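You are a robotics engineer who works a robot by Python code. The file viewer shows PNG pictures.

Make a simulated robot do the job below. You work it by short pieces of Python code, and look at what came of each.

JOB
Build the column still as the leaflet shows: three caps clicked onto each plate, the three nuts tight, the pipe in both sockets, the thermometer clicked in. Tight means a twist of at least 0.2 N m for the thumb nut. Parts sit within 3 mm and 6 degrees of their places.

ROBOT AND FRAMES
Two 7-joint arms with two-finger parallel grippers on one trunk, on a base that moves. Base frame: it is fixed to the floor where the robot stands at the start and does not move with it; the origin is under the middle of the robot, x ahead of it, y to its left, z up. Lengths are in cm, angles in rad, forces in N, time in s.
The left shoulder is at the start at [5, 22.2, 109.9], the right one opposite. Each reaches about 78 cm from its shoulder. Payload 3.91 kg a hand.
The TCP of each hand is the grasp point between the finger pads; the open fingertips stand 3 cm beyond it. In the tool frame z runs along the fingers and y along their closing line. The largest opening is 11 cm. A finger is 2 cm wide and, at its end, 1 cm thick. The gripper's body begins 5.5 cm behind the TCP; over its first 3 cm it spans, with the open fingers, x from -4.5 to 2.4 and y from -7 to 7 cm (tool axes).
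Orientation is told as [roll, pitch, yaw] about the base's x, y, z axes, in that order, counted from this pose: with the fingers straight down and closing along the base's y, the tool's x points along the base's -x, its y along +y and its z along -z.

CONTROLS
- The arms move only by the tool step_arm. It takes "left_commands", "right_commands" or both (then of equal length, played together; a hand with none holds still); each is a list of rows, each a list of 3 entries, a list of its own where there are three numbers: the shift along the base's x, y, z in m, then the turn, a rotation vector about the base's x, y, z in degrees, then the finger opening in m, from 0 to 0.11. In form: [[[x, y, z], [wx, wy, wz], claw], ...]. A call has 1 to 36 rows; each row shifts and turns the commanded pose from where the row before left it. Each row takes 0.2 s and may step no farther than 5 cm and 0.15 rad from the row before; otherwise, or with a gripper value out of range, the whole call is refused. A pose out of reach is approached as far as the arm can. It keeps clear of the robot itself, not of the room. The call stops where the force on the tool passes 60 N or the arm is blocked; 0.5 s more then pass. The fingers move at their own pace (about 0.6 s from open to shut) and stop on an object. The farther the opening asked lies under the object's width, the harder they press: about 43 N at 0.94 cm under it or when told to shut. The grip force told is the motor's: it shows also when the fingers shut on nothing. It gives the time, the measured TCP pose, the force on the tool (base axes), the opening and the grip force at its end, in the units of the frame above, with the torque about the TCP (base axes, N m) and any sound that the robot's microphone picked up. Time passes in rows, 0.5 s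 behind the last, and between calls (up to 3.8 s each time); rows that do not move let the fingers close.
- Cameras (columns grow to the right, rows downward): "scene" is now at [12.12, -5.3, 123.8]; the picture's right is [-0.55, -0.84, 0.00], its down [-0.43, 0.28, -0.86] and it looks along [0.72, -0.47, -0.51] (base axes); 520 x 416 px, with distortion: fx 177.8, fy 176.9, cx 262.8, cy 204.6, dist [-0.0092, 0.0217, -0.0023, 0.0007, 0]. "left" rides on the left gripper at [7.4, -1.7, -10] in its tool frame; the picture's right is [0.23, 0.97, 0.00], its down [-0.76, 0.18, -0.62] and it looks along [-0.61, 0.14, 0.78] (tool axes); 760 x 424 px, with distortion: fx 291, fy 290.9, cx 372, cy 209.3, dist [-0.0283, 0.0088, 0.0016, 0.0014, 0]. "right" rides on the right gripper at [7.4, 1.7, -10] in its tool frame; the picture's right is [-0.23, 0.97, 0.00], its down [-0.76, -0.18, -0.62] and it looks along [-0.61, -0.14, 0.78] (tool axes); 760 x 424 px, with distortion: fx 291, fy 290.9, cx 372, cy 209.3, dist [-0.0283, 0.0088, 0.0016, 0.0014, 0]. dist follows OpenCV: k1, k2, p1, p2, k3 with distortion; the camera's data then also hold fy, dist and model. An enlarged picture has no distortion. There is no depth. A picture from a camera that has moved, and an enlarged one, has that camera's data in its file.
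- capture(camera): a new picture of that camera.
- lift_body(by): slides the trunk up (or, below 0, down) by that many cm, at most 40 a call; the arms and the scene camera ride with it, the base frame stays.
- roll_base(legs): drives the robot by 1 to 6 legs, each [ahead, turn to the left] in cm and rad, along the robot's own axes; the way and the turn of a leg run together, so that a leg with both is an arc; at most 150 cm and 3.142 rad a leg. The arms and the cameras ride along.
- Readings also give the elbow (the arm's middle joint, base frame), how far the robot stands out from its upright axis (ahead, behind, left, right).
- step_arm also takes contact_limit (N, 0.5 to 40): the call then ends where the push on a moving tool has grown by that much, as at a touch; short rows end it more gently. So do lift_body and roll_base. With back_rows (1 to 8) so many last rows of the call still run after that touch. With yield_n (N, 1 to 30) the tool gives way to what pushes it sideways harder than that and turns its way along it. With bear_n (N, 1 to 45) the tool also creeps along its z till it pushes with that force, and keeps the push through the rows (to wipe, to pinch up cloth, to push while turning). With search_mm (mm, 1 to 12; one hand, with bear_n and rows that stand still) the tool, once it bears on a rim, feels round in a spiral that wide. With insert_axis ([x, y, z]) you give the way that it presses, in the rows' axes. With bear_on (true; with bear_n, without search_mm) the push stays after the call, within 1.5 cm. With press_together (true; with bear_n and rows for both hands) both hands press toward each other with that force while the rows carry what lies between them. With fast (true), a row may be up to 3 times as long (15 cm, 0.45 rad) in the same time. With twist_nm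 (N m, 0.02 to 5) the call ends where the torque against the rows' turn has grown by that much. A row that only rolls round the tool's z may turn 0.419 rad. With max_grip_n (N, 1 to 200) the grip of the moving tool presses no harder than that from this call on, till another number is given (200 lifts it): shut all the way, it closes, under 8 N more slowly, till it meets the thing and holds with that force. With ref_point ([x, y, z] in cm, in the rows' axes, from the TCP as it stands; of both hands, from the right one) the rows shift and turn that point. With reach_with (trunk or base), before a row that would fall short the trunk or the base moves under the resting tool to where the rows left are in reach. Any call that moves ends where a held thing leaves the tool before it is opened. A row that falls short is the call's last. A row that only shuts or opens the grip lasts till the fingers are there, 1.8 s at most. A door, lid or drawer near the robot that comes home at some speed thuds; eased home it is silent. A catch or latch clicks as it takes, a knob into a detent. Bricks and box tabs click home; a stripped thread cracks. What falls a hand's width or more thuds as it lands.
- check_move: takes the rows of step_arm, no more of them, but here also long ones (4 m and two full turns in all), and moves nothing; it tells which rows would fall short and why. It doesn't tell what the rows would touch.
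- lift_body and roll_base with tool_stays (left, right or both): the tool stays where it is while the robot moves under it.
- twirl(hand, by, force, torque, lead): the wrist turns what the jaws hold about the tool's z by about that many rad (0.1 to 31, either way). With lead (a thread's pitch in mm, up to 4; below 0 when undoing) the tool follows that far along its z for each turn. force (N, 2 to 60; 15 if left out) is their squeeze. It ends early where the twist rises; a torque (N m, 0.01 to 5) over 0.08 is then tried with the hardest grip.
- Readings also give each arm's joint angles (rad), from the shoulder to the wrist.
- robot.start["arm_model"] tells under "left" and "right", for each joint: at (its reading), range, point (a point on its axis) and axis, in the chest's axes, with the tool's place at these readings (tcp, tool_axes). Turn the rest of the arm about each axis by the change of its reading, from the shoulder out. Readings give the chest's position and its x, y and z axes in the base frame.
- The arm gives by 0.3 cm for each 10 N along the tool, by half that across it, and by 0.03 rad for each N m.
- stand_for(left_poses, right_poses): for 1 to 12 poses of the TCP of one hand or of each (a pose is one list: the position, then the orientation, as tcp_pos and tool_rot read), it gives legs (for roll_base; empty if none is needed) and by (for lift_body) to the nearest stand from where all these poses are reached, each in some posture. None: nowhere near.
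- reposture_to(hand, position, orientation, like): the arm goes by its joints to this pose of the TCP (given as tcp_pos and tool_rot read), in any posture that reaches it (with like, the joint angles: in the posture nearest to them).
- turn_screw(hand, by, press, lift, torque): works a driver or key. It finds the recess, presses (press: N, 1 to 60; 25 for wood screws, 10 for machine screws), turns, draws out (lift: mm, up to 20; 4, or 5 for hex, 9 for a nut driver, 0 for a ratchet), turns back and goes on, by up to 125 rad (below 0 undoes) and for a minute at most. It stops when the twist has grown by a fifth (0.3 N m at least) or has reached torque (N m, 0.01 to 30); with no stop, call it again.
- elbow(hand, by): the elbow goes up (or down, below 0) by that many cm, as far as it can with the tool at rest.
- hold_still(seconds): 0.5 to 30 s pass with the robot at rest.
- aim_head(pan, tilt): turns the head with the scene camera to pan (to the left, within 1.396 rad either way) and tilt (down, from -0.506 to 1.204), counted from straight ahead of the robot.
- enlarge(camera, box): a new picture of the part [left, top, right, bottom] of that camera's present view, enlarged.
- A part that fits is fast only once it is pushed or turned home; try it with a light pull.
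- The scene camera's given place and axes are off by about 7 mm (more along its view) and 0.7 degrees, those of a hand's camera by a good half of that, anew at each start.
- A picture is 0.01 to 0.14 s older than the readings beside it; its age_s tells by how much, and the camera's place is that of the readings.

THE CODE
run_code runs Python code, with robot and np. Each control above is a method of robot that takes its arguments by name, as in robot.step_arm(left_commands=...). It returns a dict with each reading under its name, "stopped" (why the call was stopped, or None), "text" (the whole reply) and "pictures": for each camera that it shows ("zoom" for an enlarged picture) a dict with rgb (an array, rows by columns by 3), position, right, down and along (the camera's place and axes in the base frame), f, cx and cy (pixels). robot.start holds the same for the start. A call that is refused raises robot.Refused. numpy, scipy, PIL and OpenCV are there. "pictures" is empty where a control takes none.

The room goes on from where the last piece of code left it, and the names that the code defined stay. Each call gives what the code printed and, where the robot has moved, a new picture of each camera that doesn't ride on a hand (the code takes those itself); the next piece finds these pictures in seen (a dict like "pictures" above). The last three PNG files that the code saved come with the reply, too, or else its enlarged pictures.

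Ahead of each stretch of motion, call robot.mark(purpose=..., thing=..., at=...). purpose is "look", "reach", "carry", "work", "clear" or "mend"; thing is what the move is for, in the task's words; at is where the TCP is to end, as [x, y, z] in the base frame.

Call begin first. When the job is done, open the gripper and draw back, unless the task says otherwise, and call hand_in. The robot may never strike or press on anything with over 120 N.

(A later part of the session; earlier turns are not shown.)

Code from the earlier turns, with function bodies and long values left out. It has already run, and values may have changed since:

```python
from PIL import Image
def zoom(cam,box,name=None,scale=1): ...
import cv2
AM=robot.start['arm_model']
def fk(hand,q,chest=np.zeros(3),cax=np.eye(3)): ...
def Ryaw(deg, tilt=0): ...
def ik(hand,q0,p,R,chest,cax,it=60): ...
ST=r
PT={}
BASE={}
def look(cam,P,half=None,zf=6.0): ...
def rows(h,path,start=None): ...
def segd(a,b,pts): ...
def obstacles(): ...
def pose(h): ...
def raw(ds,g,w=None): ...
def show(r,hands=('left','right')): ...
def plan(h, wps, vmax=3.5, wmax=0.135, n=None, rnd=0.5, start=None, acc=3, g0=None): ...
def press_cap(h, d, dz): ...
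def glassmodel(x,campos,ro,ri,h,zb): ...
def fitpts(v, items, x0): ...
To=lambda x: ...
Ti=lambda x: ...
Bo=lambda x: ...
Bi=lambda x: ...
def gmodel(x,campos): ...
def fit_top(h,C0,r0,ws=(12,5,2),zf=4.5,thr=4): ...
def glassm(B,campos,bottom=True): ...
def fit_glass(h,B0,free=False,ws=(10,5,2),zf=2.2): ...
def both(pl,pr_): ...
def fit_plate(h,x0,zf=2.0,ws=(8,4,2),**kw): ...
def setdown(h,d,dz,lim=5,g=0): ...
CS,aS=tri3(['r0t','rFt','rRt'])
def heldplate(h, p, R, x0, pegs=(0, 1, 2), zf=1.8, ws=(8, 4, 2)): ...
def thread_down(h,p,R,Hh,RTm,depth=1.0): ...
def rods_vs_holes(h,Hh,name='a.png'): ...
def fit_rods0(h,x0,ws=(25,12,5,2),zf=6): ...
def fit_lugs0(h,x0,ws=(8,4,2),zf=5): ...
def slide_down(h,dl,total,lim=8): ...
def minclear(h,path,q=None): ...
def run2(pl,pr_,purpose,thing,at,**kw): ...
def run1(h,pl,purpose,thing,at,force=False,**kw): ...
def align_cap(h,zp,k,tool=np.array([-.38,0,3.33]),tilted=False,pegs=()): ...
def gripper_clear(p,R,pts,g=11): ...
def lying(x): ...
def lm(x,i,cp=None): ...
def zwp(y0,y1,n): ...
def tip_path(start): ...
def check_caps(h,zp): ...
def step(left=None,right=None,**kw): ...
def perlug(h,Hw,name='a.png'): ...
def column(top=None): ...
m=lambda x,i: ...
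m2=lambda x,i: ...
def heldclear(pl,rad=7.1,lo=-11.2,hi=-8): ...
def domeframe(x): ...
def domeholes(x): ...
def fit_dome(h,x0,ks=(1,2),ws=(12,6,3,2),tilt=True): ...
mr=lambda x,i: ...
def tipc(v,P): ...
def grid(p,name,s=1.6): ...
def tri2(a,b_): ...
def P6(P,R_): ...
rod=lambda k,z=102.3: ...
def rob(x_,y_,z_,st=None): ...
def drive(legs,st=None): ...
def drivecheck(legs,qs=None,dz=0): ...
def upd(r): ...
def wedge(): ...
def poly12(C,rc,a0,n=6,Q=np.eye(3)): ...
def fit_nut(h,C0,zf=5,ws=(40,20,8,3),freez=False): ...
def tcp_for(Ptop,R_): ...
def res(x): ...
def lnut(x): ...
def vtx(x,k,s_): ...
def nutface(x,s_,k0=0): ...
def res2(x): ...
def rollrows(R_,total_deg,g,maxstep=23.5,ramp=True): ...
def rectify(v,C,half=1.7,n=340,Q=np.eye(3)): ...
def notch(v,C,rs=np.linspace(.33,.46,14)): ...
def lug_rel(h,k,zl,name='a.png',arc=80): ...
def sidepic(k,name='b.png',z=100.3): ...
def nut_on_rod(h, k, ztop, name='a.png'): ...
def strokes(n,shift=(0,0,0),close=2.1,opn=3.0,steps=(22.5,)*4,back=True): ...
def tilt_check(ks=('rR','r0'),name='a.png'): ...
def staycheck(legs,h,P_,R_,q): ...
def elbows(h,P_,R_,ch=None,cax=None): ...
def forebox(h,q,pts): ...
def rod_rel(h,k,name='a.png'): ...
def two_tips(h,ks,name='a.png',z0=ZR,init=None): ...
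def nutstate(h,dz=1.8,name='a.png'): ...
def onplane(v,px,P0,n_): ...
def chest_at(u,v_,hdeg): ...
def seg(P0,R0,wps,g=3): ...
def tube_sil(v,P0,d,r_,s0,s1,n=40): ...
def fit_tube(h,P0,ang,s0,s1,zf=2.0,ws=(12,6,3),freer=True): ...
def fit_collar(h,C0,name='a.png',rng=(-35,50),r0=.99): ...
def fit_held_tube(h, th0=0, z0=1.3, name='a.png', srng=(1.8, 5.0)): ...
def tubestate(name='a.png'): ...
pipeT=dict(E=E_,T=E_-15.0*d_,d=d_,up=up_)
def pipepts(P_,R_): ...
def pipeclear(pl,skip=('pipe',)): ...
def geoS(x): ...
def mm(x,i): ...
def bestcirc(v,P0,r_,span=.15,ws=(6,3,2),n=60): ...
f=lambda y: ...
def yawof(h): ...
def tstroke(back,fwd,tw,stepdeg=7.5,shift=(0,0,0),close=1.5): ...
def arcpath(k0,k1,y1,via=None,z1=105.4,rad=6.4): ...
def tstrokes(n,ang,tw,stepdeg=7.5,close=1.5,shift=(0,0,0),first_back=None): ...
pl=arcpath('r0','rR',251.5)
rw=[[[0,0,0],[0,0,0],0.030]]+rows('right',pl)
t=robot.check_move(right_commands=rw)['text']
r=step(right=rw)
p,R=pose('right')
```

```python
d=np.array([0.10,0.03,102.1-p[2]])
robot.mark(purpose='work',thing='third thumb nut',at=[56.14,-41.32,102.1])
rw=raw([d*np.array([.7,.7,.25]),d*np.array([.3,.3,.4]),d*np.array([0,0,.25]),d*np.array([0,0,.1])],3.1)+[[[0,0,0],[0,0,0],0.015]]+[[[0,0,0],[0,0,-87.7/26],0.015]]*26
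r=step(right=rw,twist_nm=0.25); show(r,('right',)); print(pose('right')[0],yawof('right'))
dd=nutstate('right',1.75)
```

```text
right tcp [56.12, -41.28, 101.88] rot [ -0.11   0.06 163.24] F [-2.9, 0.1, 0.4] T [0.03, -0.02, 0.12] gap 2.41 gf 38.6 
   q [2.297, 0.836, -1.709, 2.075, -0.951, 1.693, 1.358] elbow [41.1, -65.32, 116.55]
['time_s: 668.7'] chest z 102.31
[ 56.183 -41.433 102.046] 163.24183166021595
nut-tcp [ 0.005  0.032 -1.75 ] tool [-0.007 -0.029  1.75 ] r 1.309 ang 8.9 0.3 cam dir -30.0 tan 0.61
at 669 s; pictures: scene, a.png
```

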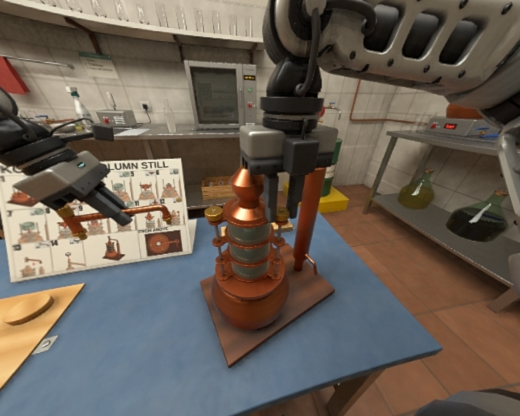

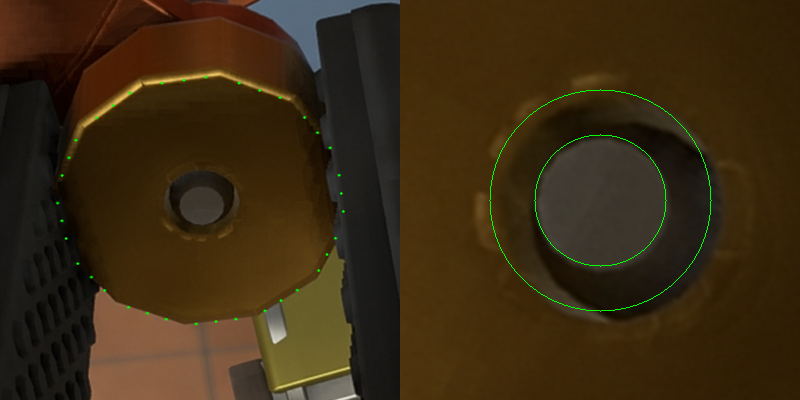

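```python
r=tstroke(89,89,0.2,stepdeg=3.5)
dd=nutstate('right',1.75)
```

```text
right tcp [56.36, -41.3, 101.91] rot [  -0.11    0.06 -119.  ] F [-0.2, -0.3, 0.3] T [0.06, -0.02, 0.07] gap 2.44 gf 39.7 
   q [2.121, 0.838, -1.51, 2.075, -1.009, 1.789, 0.07] elbow [42.67, -65.81, 113.66]
['time_s: 672.2', 'stopped in row 11 (right hand): the torque grew by the amount asked; the commanded pose is now the measured one'] chest z 102.32
[ 56.21  -41.415 102.064] 241.03150139263946
nut-tcp [-0.115 -0.033 -1.75 ] tool [-0.082 -0.083  1.75 ] r 1.322 ang 27.8 0.55 cam dir 48.0 tan 0.62
at 672 s; pictures: scene, a.png
```

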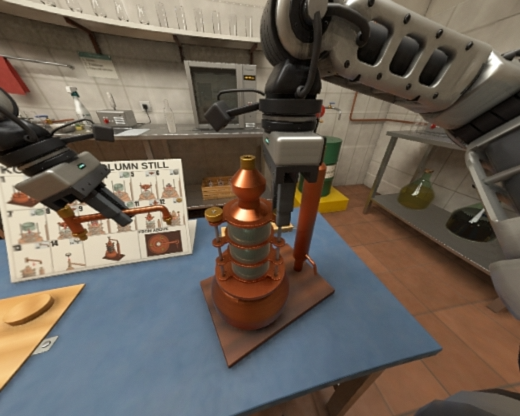

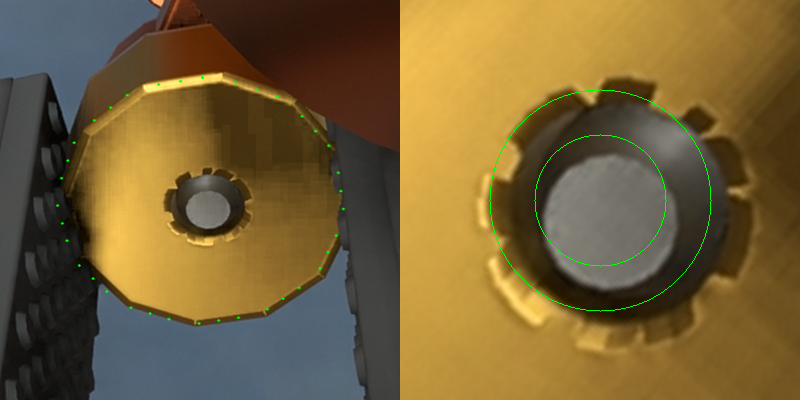

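```python
rw=[[[0,0,0],[0,0,-0.3],0.015]]*3+[[[0,0,0],[0,0,0],0.015]]*3
r=step(right=rw); show(r,('right',)); print(pose('right')[0],yawof('right'))
dd=nutstate('right',1.75)
```

```text
right tcp [56.36, -41.3, 101.91] rot [  -0.11    0.06 -119.12] F [-0.1, -0.5, -0.7] T [0.01, 0.0, 0.59] gap 2.44 gf 39.5 
   q [2.121, 0.838, -1.508, 2.075, -1.009, 1.789, 0.072] elbow [42.67, -65.81, 113.66]
['time_s: 673.4', 'left_mean force: [0.26, -0.05, -1.25]', 'right_mean force: [0.09, -0.58, 0.35]'] chest z 102.32
[ 56.212 -41.409 102.065] 240.9608505143624
nut-tcp [-0.122 -0.017 -1.75 ] tool [-0.071 -0.097  1.75 ] r 1.334 ang 26.4 0.43 cam dir 48.0 tan 0.62
at 673 s; pictures: scene, a.png
```

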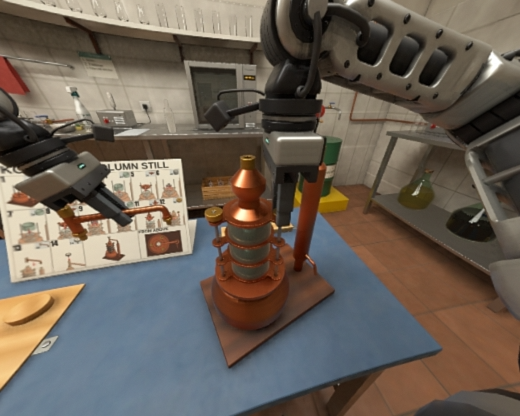

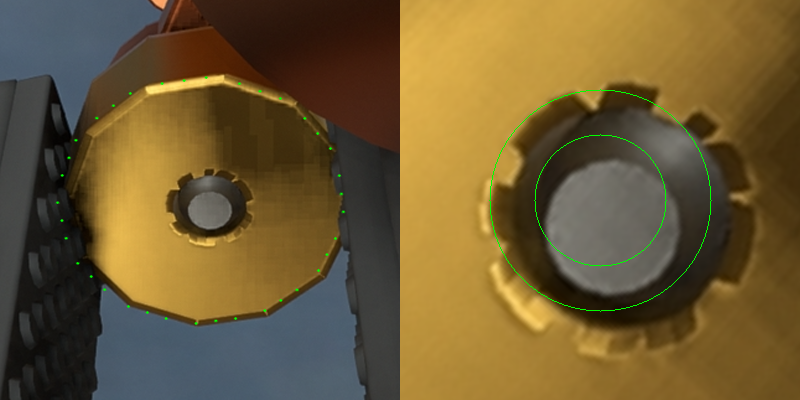

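```python
pl=arcpath('rR','rF',371.0)
print(minclear('right',pl[2:])); rw=[[[0,0,0],[0,0,0],0.030]]+rows('right',pl); t=robot.check_move(right_commands=rw)['text']; print(len(rw),t)
```

```text
right 20 {('rods', 'fing'): (1.4, 0), ('dome', 'body'): (2.4, 0), ('dome', 'fing'): (0.5, 18), ('nutF', 'fing'): (2.4, 18)} q [ 1.949  0.614 -1.349  1.596 -1.223  1.987 -2.42 ] elbow [ 49.09  -61.608 112.127]
False
23 every row is in reach
at 673 s; pictures: scene
```

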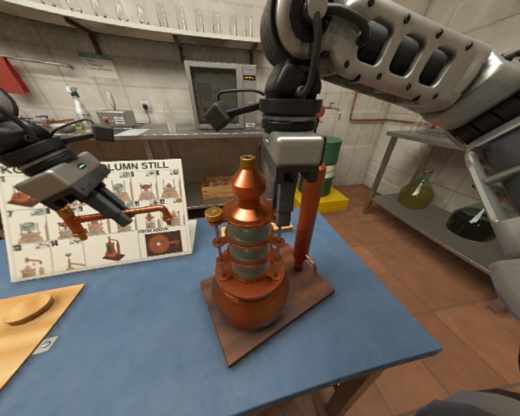

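```python
robot.mark(purpose='reach',thing='thumb nut on the far rod',at=[66.5,-42.13,105.4])
r=step(right=rw); show(r,('right',)); p,R=pose('right'); print(p,yawof('right'))
dd=nutstate('right',p[2]-100.36); tilt_check(('rR','r0'),'c.png')
```

```text
right tcp [66.52, -42.04, 105.29] rot [ 0.    0.11 10.03] F [0.2, 0.8, 0.1] T [0.0, 0.04, 0.03] gap 3.18 gf 0.0 
   q [2.131, 0.623, -1.609, 1.595, -1.098, 1.843, -2.464] elbow [47.06, -61.61, 115.51]
['time_s: 678.7'] chest z 102.23
[ 66.604 -41.999 105.431] 9.834034976209098
nut-tcp [ 0.126 -0.114 -5.071] tool [-0.111 -0.134  5.071] r 1.34 ang 2.0 0.22 cam dir 176.0 tan 0.49
rR dome above nominal 0.0 [ 0.009 -0.015]
r0 dome above nominal -0.054 [ 0.044 -0.047]
at 679 s; pictures: scene, a.png, c.png
```

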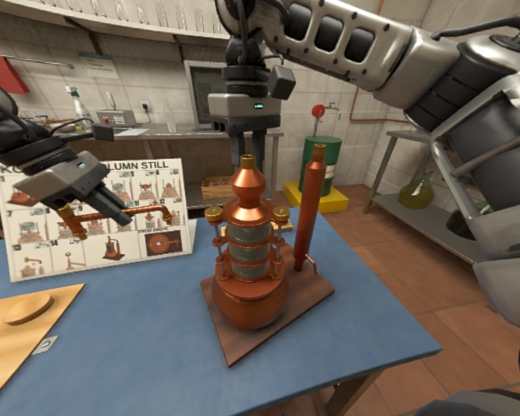

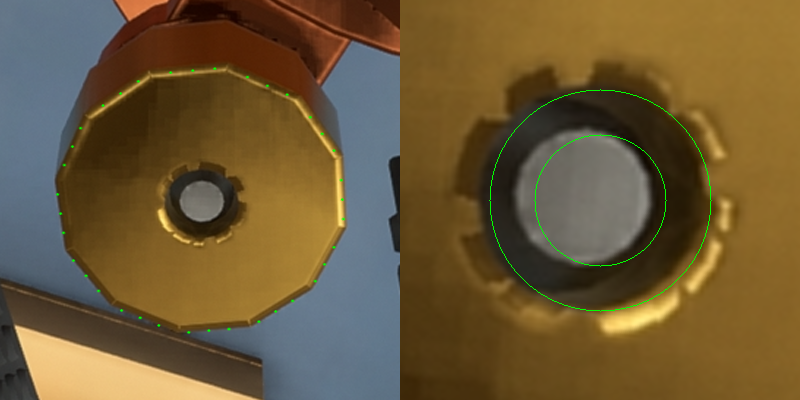

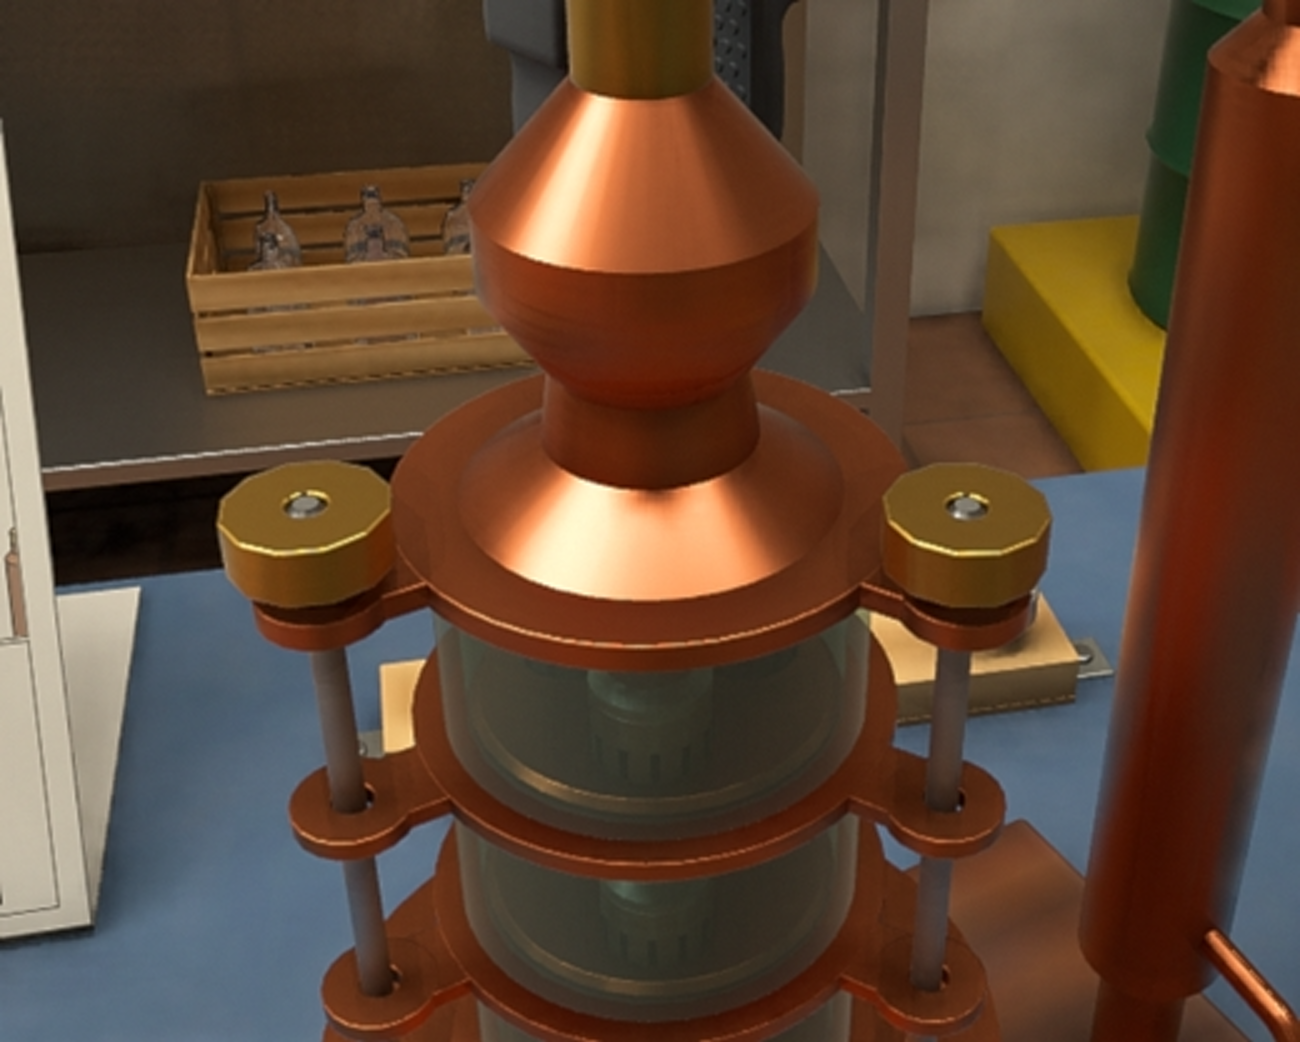

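```python
d=np.array([0.11,-0.11,102.15-p[2]])
robot.mark(purpose='work',thing='thumb nut on the far rod',at=[66.7,-42.1,102.1])
rw=raw([d*np.array([.7,.7,.25]),d*np.array([.3,.3,.4]),d*np.array([0,0,.25]),d*np.array([0,0,.1])],3.1)+[[[0,0,0],[0,0,0],0.015]]+[[[0,0,0],[0,0,-7.5],0.015]]*12
r=step(right=rw,twist_nm=0.27); show(r,('right',)); print(pose('right')[0],yawof('right'))
dd=nutstate('right',1.78)
```

```text
right tcp [66.53, -42.2, 101.93] rot [ -0.11   0.17 -79.93] F [-2.6, -3.0, -0.7] T [-0.01, -0.03, 0.12] gap 2.41 gf 37.2 
   q [2.229, 0.641, -1.838, 1.672, -1.038, 1.663, -0.937] elbow [45.55, -61.63, 117.14]
['time_s: 683.0'] chest z 102.29
[ 66.574 -42.222 102.031] 280.18983176349707
nut-tcp [ 0.003  0.025 -1.78 ] tool [0.019 0.009 1.78 ] r 1.324 ang 1.9 0.48 cam dir 87.0 tan 0.6
at 683 s; pictures: scene, a.png
```

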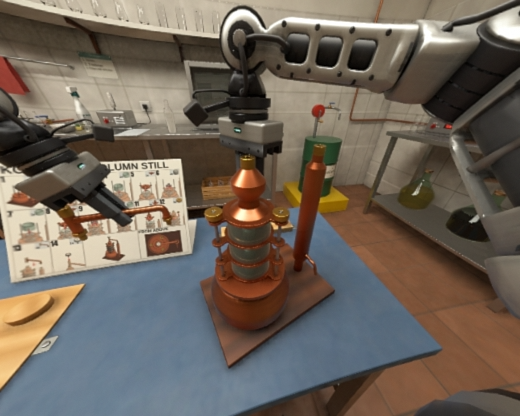

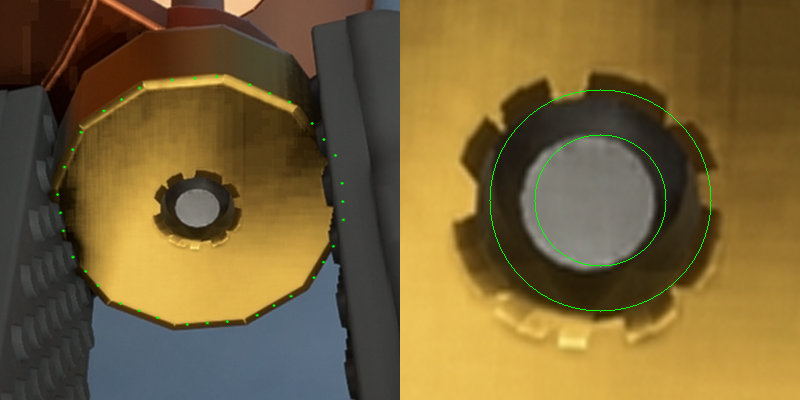

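```python
for i in range(3):
    r=tstroke(90,90,0.22,stepdeg=5,shift=(-0.03,-0.03,0) if i==0 else (0,0,0))
    if r['stopped'] or r['right_wrist_torque'][2]>0.25: break
dd=nutstate('right',1.75)
```

```text
right tcp [66.52, -42.16, 101.92] rot [  0.11   0.29 -79.76] F [-0.5, -0.5, -0.5] T [0.01, -0.01, 0.11] gap 2.41 gf 38.5 
   q [2.225, 0.642, -1.829, 1.677, -1.044, 1.665, -0.937] elbow [45.92, -61.55, 117.08]
['time_s: 688.8'] chest z 102.29
[ 66.567 -42.184 102.046] 280.28806562192926
right tcp [66.55, -42.16, 101.96] rot [  0.06   0.17 -46.29] F [-0.5, 0.4, -0.4] T [0.02, -0.02, -0.05] gap 2.41 gf 40.0 
   q [2.173, 0.651, -1.758, 1.674, -1.079, 1.707, -1.499] elbow [45.93, -62.04, 116.11]
['time_s: 693.8', 'stopped in row 19 (right hand): the torque grew by the amount asked; the commanded pose is now the measured one'] chest z 102.27
[ 66.558 -42.165 102.07 ] 313.6575852358016
nut-tcp [ 0.002 -0.017 -1.75 ] tool [-0.017 -0.015  1.75 ] r 1.31 ang 8.6 0.3 cam dir 121.0 tan 0.6
at 694 s; pictures: scene, a.png
```

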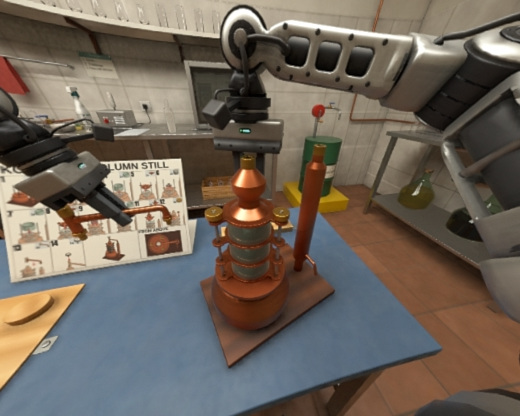

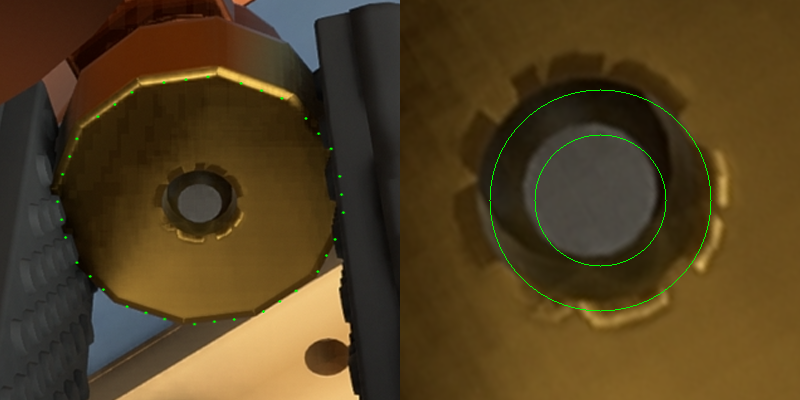

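```python
rw=[[[0,0,0],[0,0,-0.3],0.015]]*3+[[[0,0,0],[0,0,0],0.015]]*3
r=step(right=rw); show(r,('right',)); print(pose('right')[0],yawof('right'))
dd=nutstate('right',1.75); tilt_check(('rR','r0'),'c.png')
```

```text
right tcp [66.55, -42.16, 101.96] rot [  0.23   0.17 -46.64] F [-1.0, 0.8, 0.5] T [0.04, -0.02, 0.09] gap 2.41 gf 39.5 
   q [2.173, 0.651, -1.758, 1.674, -1.079, 1.705, -1.494] elbow [45.93, -62.04, 116.11]
['time_s: 695.0', 'left_mean force: [0.08, 0.65, -1.33]', 'right_mean force: [-0.24, -0.55, -0.03]'] chest z 102.27
[ 66.6   -42.233 102.137] 313.4498725686537
nut-tcp [ 0.01  -0.016 -1.75 ] tool [-0.021 -0.006  1.75 ] r 1.315 ang 8.5 0.33 cam dir 121.0 tan 0.61
rR dome above nominal 0.02 [ 0.01  -0.015]
r0 dome above nominal -0.038 [ 0.043 -0.044]
at 695 s; pictures: scene, a.png, c.png
```

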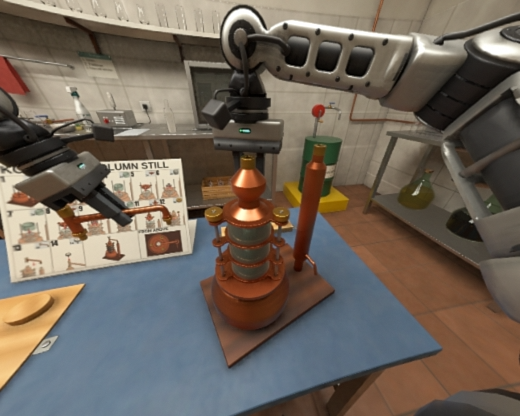

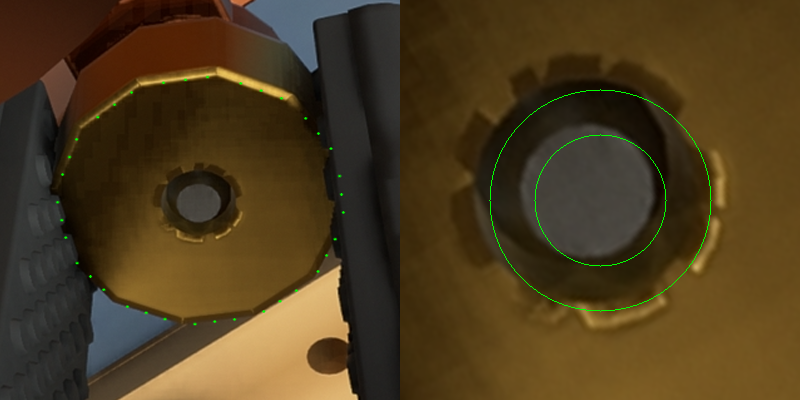

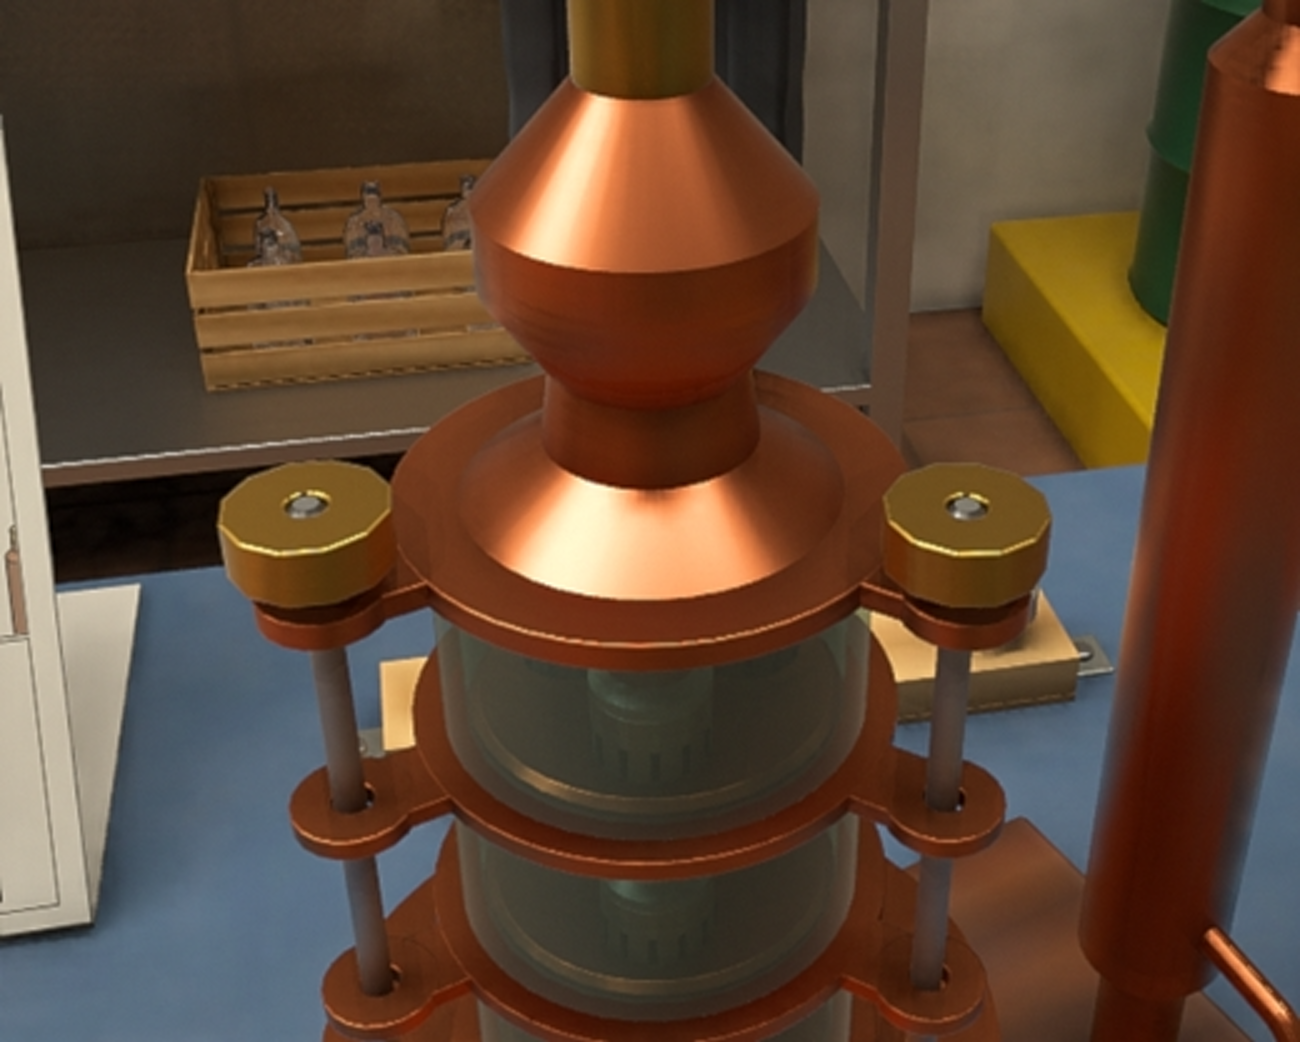

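```python
rw=[[[0,0,0],[0,0,-(yawof('right')-280.5)/10],0.015]]*10
r=step(right=rw,twist_nm=0.25); show(r,('right',)); print(pose('right')[0],yawof('right'))
dd=nutstate('right',1.75)
```

```text
right tcp [66.54, -42.15, 101.96] rot [  0.17   0.11 -47.96] F [-0.4, 0.3, -0.1] T [0.0, 0.0, 0.05] gap 2.41 gf 39.9 
   q [2.169, 0.651, -1.754, 1.674, -1.08, 1.709, -1.47] elbow [45.93, -62.04, 116.11]
['time_s: 695.9', 'stopped in row 2 (right hand): the torque grew by the amount asked; the commanded pose is now the measured one'] chest z 102.27
[ 66.598 -42.213 102.118] 311.9409938913722
nut-tcp [ 0.056 -0.035 -1.75 ] tool [-0.067  0.019  1.75 ] r 1.347 ang 7.4 0.28 cam dir 119.0 tan 0.61
at 696 s; pictures: scene, a.png
```

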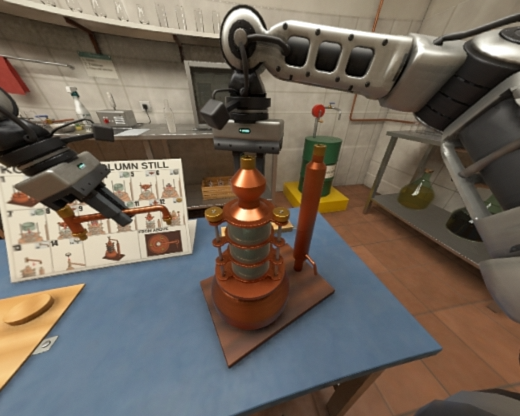

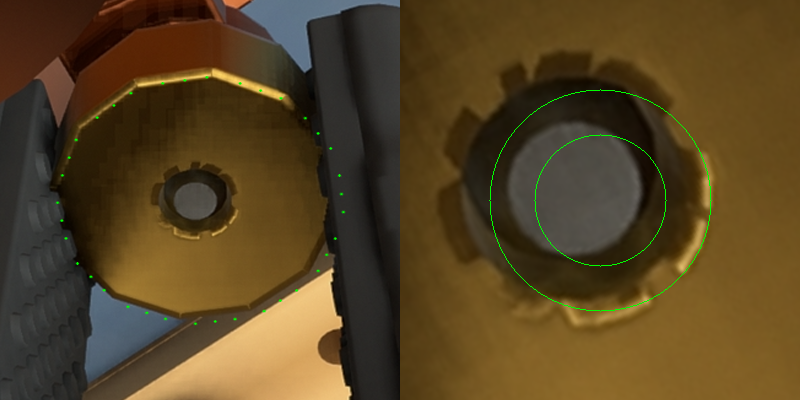

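```python
rw=[[[0,0,0],[0,0,-0.3],0.015]]*3+[[[0,0,0],[0,0,0],0.015]]*3
r=step(right=rw); show(r,('right',)); print(pose('right')[0],yawof('right'))
dd=nutstate('right',1.75)
```

```text
right tcp [66.54, -42.15, 101.96] rot [  0.     0.11 -48.07] F [0.2, -0.8, -0.3] T [0.03, 0.02, 0.54] gap 2.41 gf 39.8 
   q [2.169, 0.651, -1.754, 1.674, -1.08, 1.709, -1.466] elbow [45.93, -62.04, 116.11]
['time_s: 697.1', 'left_mean force: [-0.27, 0.32, -0.89]', 'right_mean force: [0.05, -0.35, 0.61]'] chest z 102.27
[ 66.596 -42.212 102.12 ] 311.85056040849037
nut-tcp [ 0.058 -0.035 -1.75 ] tool [-0.068  0.022  1.75 ] r 1.348 ang 7.4 0.27 cam dir 119.0 tan 0.61
at 697 s; pictures: scene, a.png
```

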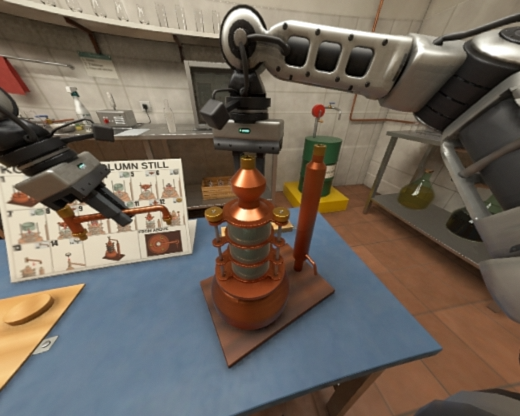

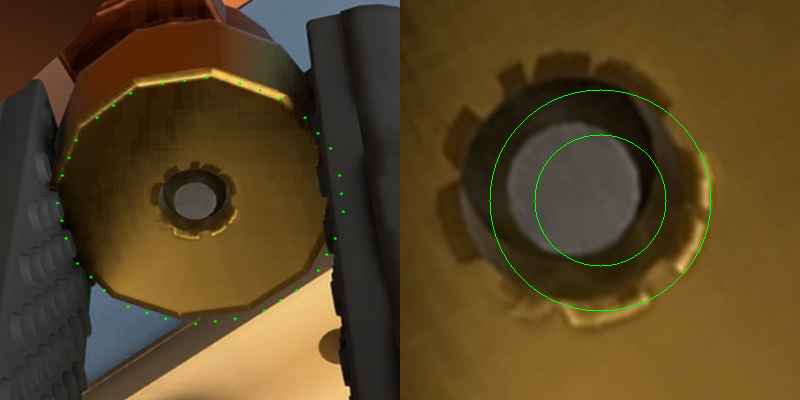

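```python
print([ (j['range']) for j in robot.start['arm_model']['right']['joints']] if 'joints' in robot.start['arm_model']['right'] else robot.start['arm_model']['right'].keys())
print(ST['chest position'],ST['chest axes'])
print(pipeT)
v=look('scene',PT['therm'],zf=6); Image.fromarray(cv2.resize(v['rgb'],None,fx=2,fy=2,interpolation=cv2.INTER_CUBIC)).save('a.png')
zoom('scene',[0,150,200,310],'b.png',scale=3)
```

```text
dict_keys(['at', 'range', 'point', 'axis', 'slides', 'tcp', 'tool_axes'])
[27.68, -19.4, 102.27] [[0.9842, -0.1771, -0.0001], [0.1771, 0.9842, 0.0], [0.0001, 0.0, 1.0]]
{'E': array([5.537, 0.   , 7.064]), 'T': array([-8.057,  0.   ,  0.725]), 'd': array([0.906, 0.   , 0.423]), 'up': array([ 0.423,  0.   , -0.906])}
at 697 s; pictures: a.png, b.png
```

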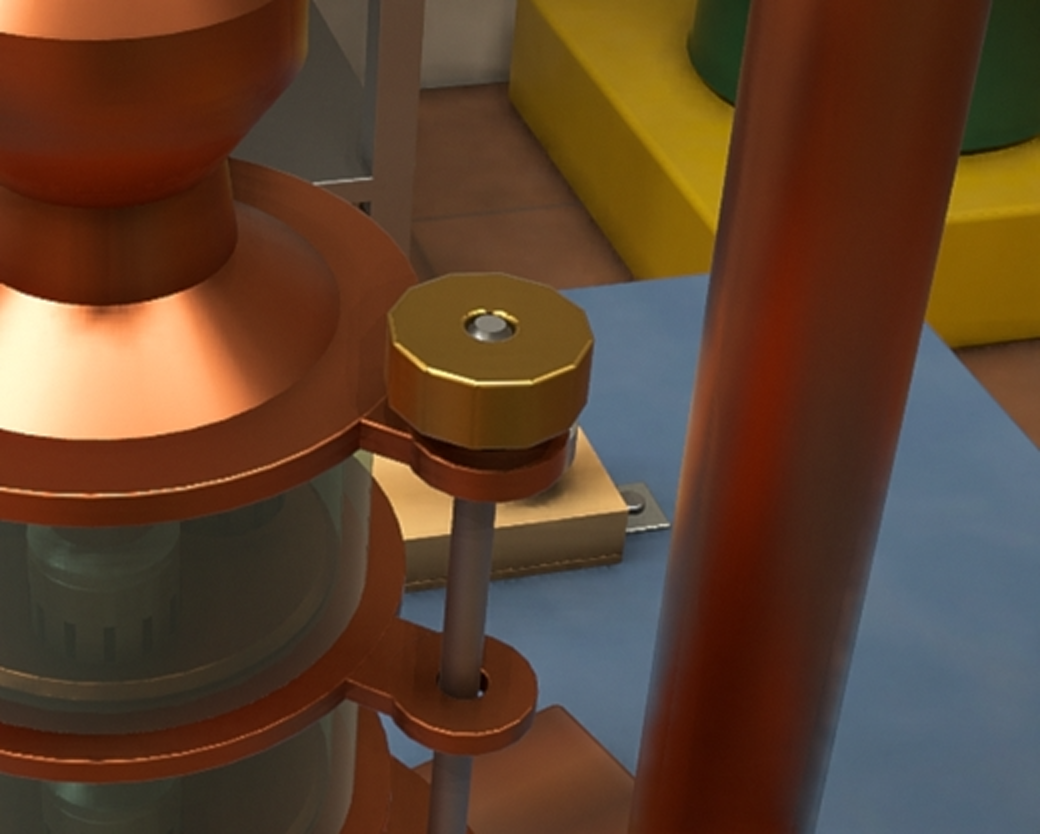

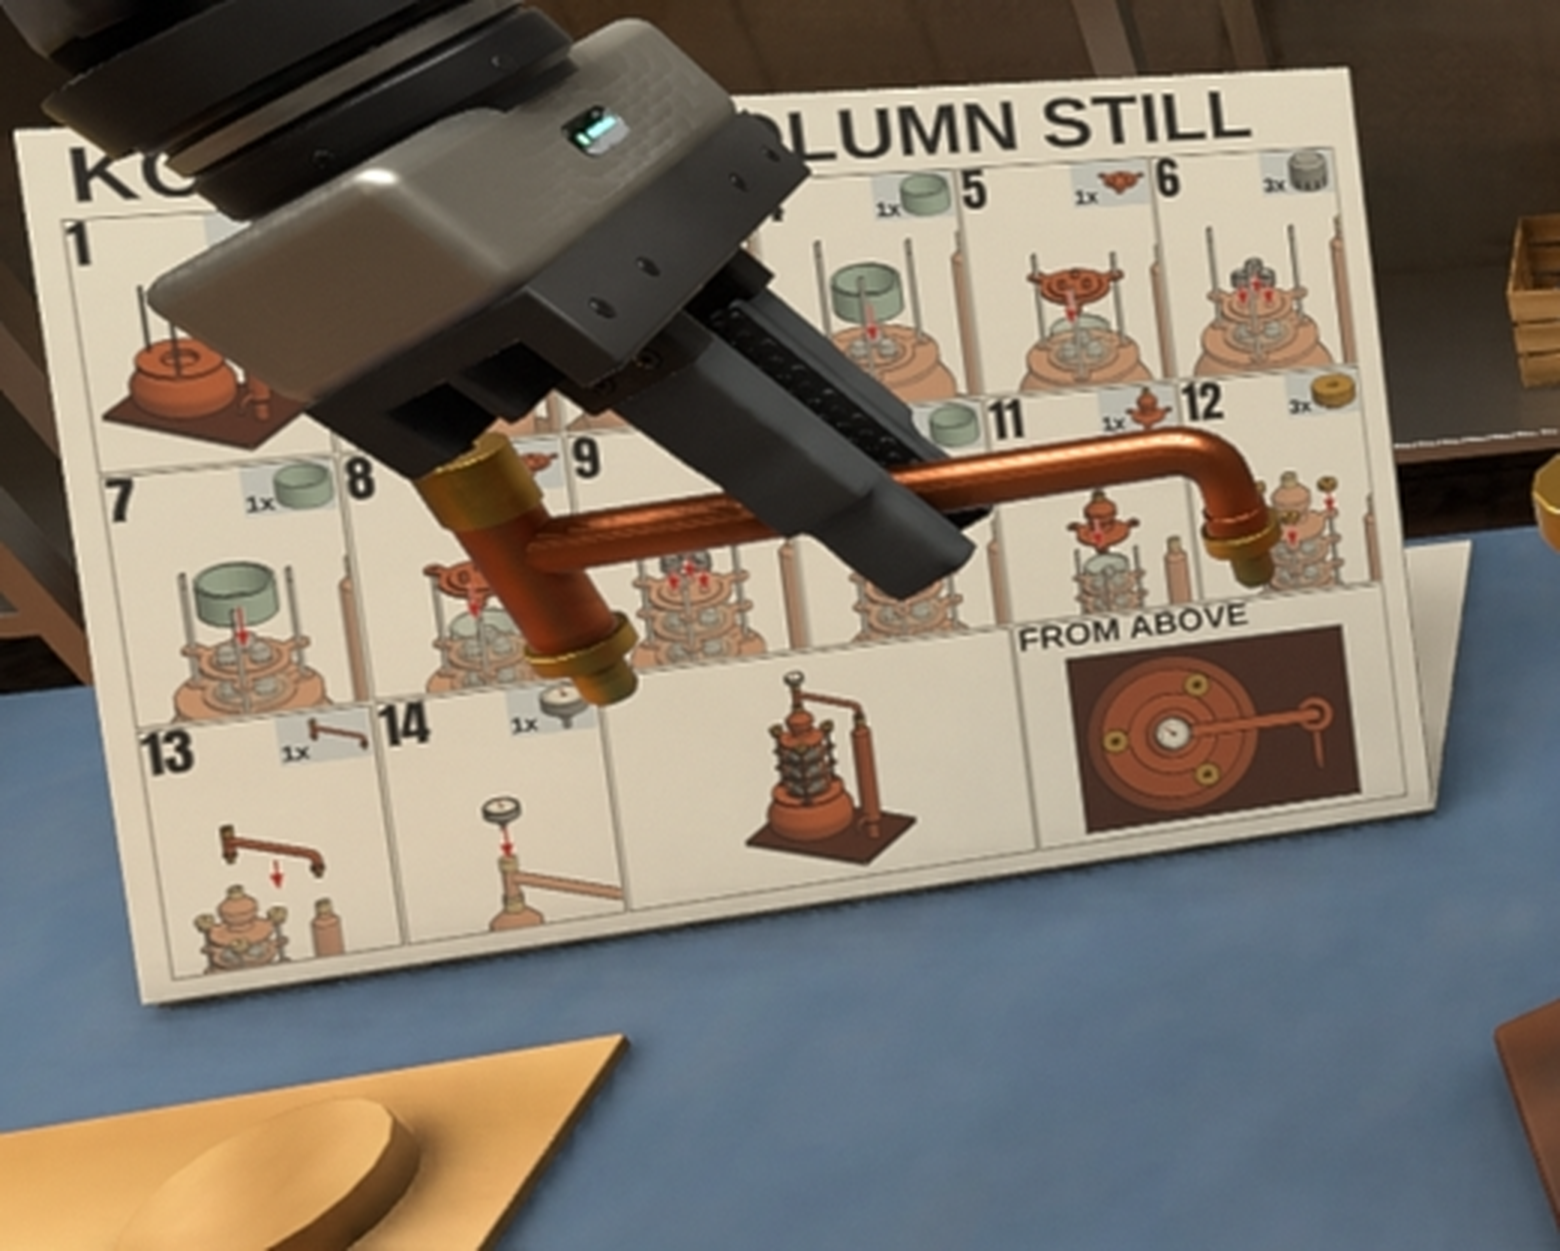

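```python
print(np.array(AM['right']['range']).round(2))
r_=robot.hold_still if False else None
q0=np.array(r['right_joint angles']); ch=np.array(ST['chest position']); cax=ST['chest axes']
lo,hi=np.array(AM['right']['range']).T
for yaw in (330,300,270,240,200,160):
    for tilt in (-20,-10,0,10):
        out=[]
        for P_,dy in (([78.2,-63.74,77.4],0),([61.6,-38.7,121],19)):
            q=q0.copy(); q[6]+=np.radians(312-yaw)
            q,e=ik('right',q,np.array(P_),Ryaw(yaw+dy,tilt),ch,cax,it=150); t,Rt,P,A=fk('right',q,ch,cax)
            out.append((round(e,3),np.round(np.minimum(q-lo,hi-q).min(),2),int(np.argmin(np.minimum(q-lo,hi-q))),P[3].round(0)))
        print(yaw,tilt,out)
```

```text
[[-1.15  2.97]
 [-0.4   2.57]
 [-2.57  2.57]
 [ 0.03  2.51]
 [-2.86  2.86]
 [-2.01  2.01]
 [-3.    3.  ]]
330 -20 [(np.float64(0.0), np.float64(0.56), 2, array([ 46., -67., 104.])), (np.float64(0.0), np.float64(0.08), 5, array([ 42., -58., 124.]))]
330 -10 [(np.float64(0.0), np.float64(0.61), 6, array([ 48., -65., 104.])), (np.float64(0.0), np.float64(0.02), 5, array([ 42., -57., 125.]))]
330 0 [(np.float64(0.0), np.float64(0.43), 6, array([ 50., -63., 103.])), (np.float64(0.0), np.float64(0.02), 5, array([ 41., -54., 127.]))]
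330 10 [(np.float64(0.0), np.float64(0.21), 6, array([ 53., -59., 101.])), (np.float64(0.02), np.float64(0.02), 5, array([ 39., -47., 130.]))]
300 -20 [(np.float64(0.0), np.float64(0.51), 2, array([ 48., -64., 104.])), (np.float64(0.0), np.float64(0.02), 5, array([ 41., -55., 126.]))]
300 -10 [(np.float64(0.0), np.float64(0.58), 2, array([ 49., -64., 104.])), (np.float64(0.0), np.float64(0.02), 5, array([ 41., -55., 126.]))]
300 0 [(np.float64(0.0), np.float64(0.64), 2, array([ 50., -63., 103.])), (np.float64(0.0), np.float64(0.02), 5, array([ 41., -54., 127.]))]
300 10 [(np.float64(0.0), np.float64(0.52), 5, array([ 52., -61., 101.])), (np.float64(0.003), np.float64(0.02), 5, array([ 40., -52., 128.]))]
270 -20 [(np.float64(0.0), np.float64(0.5), 2, array([ 51., -62., 104.])), (np.float64(0.0), np.float64(0.02), 5, array([ 39., -51., 129.]))]
270 -10 [(np.float64(0.0), np.float64(0.57), 2, array([ 50., -63., 103.])), (np.float64(0.0), np.float64(0.02), 5, array([ 40., -52., 128.]))]
270 0 [(np.float64(0.0), np.float64(0.64), 2, array([ 50., -63., 103.])), (np.float64(0.0), np.float64(0.02), 5, array([ 41., -54., 127.]))]
270 10 [(np.float64(0.0), np.float64(0.62), 5, array([ 50., -63., 102.])), (np.float64(0.0), np.float64(0.02), 5, array([ 42., -56., 125.]))]
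240 -20 [(np.float64(0.0), np.float64(0.51), 5, array([ 54., -59., 103.])), (np.float64(0.0), np.float64(0.02), 5, array([ 38., -44., 131.]))]
240 -10 [(np.float64(0.0), np.float64(0.58), 2, array([ 52., -61., 103.])), (np.float64(0.0), np.float64(0.02), 5, array([ 39., -49., 129.]))]
240 0 [(np.float64(0.0), np.float64(0.64), 2, array([ 50., -63., 103.])), (np.float64(0.0), np.float64(0.02), 5, array([ 41., -54., 127.]))]
240 10 [(np.float64(0.0), np.float64(0.7), 2, array([ 48., -65., 102.])), (np.float64(0.0), np.float64(0.02), 5, array([ 43., -58., 123.]))]
200 -20 [(np.float64(0.02), np.float64(0.22), 3, array([ 56., -53., 100.])), (np.float64(0.22), np.float64(0.02), 2, array([ 41., -43., 130.]))]
200 -10 [(np.float64(0.0), np.float64(0.5), 5, array([ 53., -59., 102.])), (np.float64(0.009), np.float64(0.02), 5, array([ 38., -45., 130.]))]
200 0 [(np.float64(0.0), np.float64(0.64), 2, array([ 50., -63., 103.])), (np.float64(0.0), np.float64(0.02), 5, array([ 41., -54., 127.]))]
200 10 [(np.float64(0.0), np.float64(0.67), 2, array([ 47., -66., 103.])), (np.float64(0.0), np.float64(0.02), 5, array([ 43., -58., 123.]))]
160 -20 [(np.float64(0.069), np.float64(0.22), 3, array([ 55., -55., 100.])), (np.float64(0.27), np.float64(0.02), 2, array([ 42., -45., 129.]))]
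160 -10 [(np.float64(0.0), np.float64(0.45), 5, array([ 54., -59., 101.])), (np.float64(0.028), np.float64(0.02), 2, array([ 39., -46., 130.]))]
160 0 [(np.float64(0.0), np.float64(0.64), 2, array([ 50., -63., 103.])), (np.float64(0.0), np.float64(0.02), 5, array([ 41., -54., 127.]))]
160 10 [(np.float64(0.0), np.float64(0.62), 2, array([ 47., -65., 103.])), (np.float64(0.0), np.float64(0.02), 5, array([ 43., -57., 124.]))]
at 697 s; pictures: none, as the robot has not moved
```

```python
p,R=pose('right')
for yaw,tilt in ((330,-15),(345,-15),(350,-12)):
    Rg=Ryaw(yaw,tilt); Hc=PT['therm']-[0,0,.55]; pg=Hc-Rg[:,2]*1.55
    hov=pg+[0,0,6.5]
    wps=[(p+[0,0,3.4],R,3.0,1.6),(np.array([71,-48,107.5]),Ryaw(312+(yaw-312)*.3,tilt*.2),3.6,3.5),(np.array([77,-62,103]),Ryaw(312+(yaw-312)*.8,tilt*.7),4.6,4),(hov,Rg,5.2,4)]
    pl=plan('right',wps,g0=3.0); print(yaw,tilt,pg.round(2))
    minclear('right',pl[4:]+[(pg,Rg,.05)])
    q=np.array(r['right_joint angles'])
    for P_,R_,g in pl+[(pg,Rg,.05)]: q,e=ik('right',q,P_,R_,ch,cax)
    t,Rt,P,A=fk('right',q,ch,cax); O=obstacles()['cond'][0]
    print('  fore',segd(P[3],P[5],O).round(1),'wrist',P[5].round(1),robot.check_move(right_commands=rows('right',pl))['text'])
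```

```text
330 -15 [ 77.85 -63.54  77.4 ]
right 14 {('cond', 'fore'): (2.9, 9), ('therm', 'fing'): (0.8, 13)} q [ 1.661  0.824 -1.95   1.291 -1.625  1.109 -2.286] elbow [ 46.256 -66.222 103.482]
  fore 9.5 wrist [ 73.6 -61.1  95.8] every row is in reach
345 -15 [ 77.81 -63.64  77.4 ]
right 14 {('therm', 'fing'): (0.8, 13)} q [ 1.632  0.859 -1.9    1.29  -1.589  1.083 -2.598] elbow [ 45.451 -66.812 102.913]
  fore 10.4 wrist [ 73.1 -62.4  95.8] every row is in reach
350 -12 [ 77.88 -63.69  77.42]
right 14 {('therm', 'fing'): (0.8, 13)} q [ 1.616  0.833 -1.872  1.221 -1.529  1.135 -2.749] elbow [ 46.099 -66.363 102.644]
  fore 10.7 wrist [ 74. -63.  96.] every row is in reach
at 697 s; pictures: scene
```

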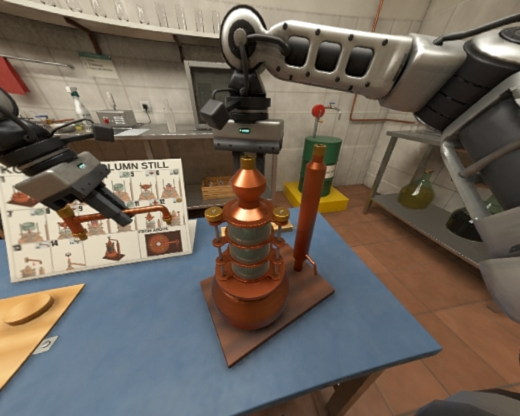

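```python
yaw,tilt=343,-15
Rg=Ryaw(yaw,tilt); Hc=PT['therm']-[0,0,.55]; pg=Hc-Rg[:,2]*1.55; hov=pg+[0,0,11]
wps=[(p+[0,0,3.4],R,3.0,1.6),(np.array([71,-48,107.5]),Ryaw(312+(yaw-312)*.3,tilt*.2),3.6,3.5),(np.array([77.2,-62,103]),Ryaw(312+(yaw-312)*.8,tilt*.7),4.6,4),(hov,Rg,5.2,3.5)]
pl=plan('right',wps,g0=3.0); minclear('right',pl[2:])
rw=[[[0,0,0],[0,0,0],0.030]]+rows('right',pl); t=robot.check_move(right_commands=rw)['text']; print(len(rw),t)
robot.mark(purpose='reach',thing='thermometer',at=[float(x) for x in hov])
r=step(right=rw); show(r,('right',)); print(pose('right')[0],yawof('right'))
t_,Rt,P,A=fk('right',np.array(r['right_joint angles']),np.array(r['chest position']),r['chest axes']); print('fore',segd(P[3],P[5],obstacles()['cond'][0]),P[5])
Image.fromarray(BASE['right']['rgb']).save('a.png')
v=look('right',PT['therm'],zf=6); Image.fromarray(v['rgb']).save('b.png')
```

```text
right 14 {('rods', 'fing'): (1.5, 0), ('dome', 'fing'): (2.3, 0), ('nutF', 'fing'): (1.4, 0)} q [ 1.834  0.87  -1.846  1.305 -1.524  1.32  -2.595] elbow [ 44.632 -66.886 107.12 ]
17 every row is in reach
right tcp [77.75, -63.73, 88.27] rot [  0.23 -14.84 -17.76] F [-0.1, -0.1, -0.1] T [0.01, 0.01, 0.01] gap 5.2 gf 0.1 
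   q [1.833, 0.873, -1.848, 1.309, -1.524, 1.319, -2.58] elbow [44.89, -67.0, 106.95]
['time_s: 701.3'] chest z 102.29
[ 77.81  -63.624  88.318] 342.26348403502055
fore 10.425362376238136 [ 73.048 -62.372 106.66 ]
at 701 s; pictures: scene, a.png, b.png
```

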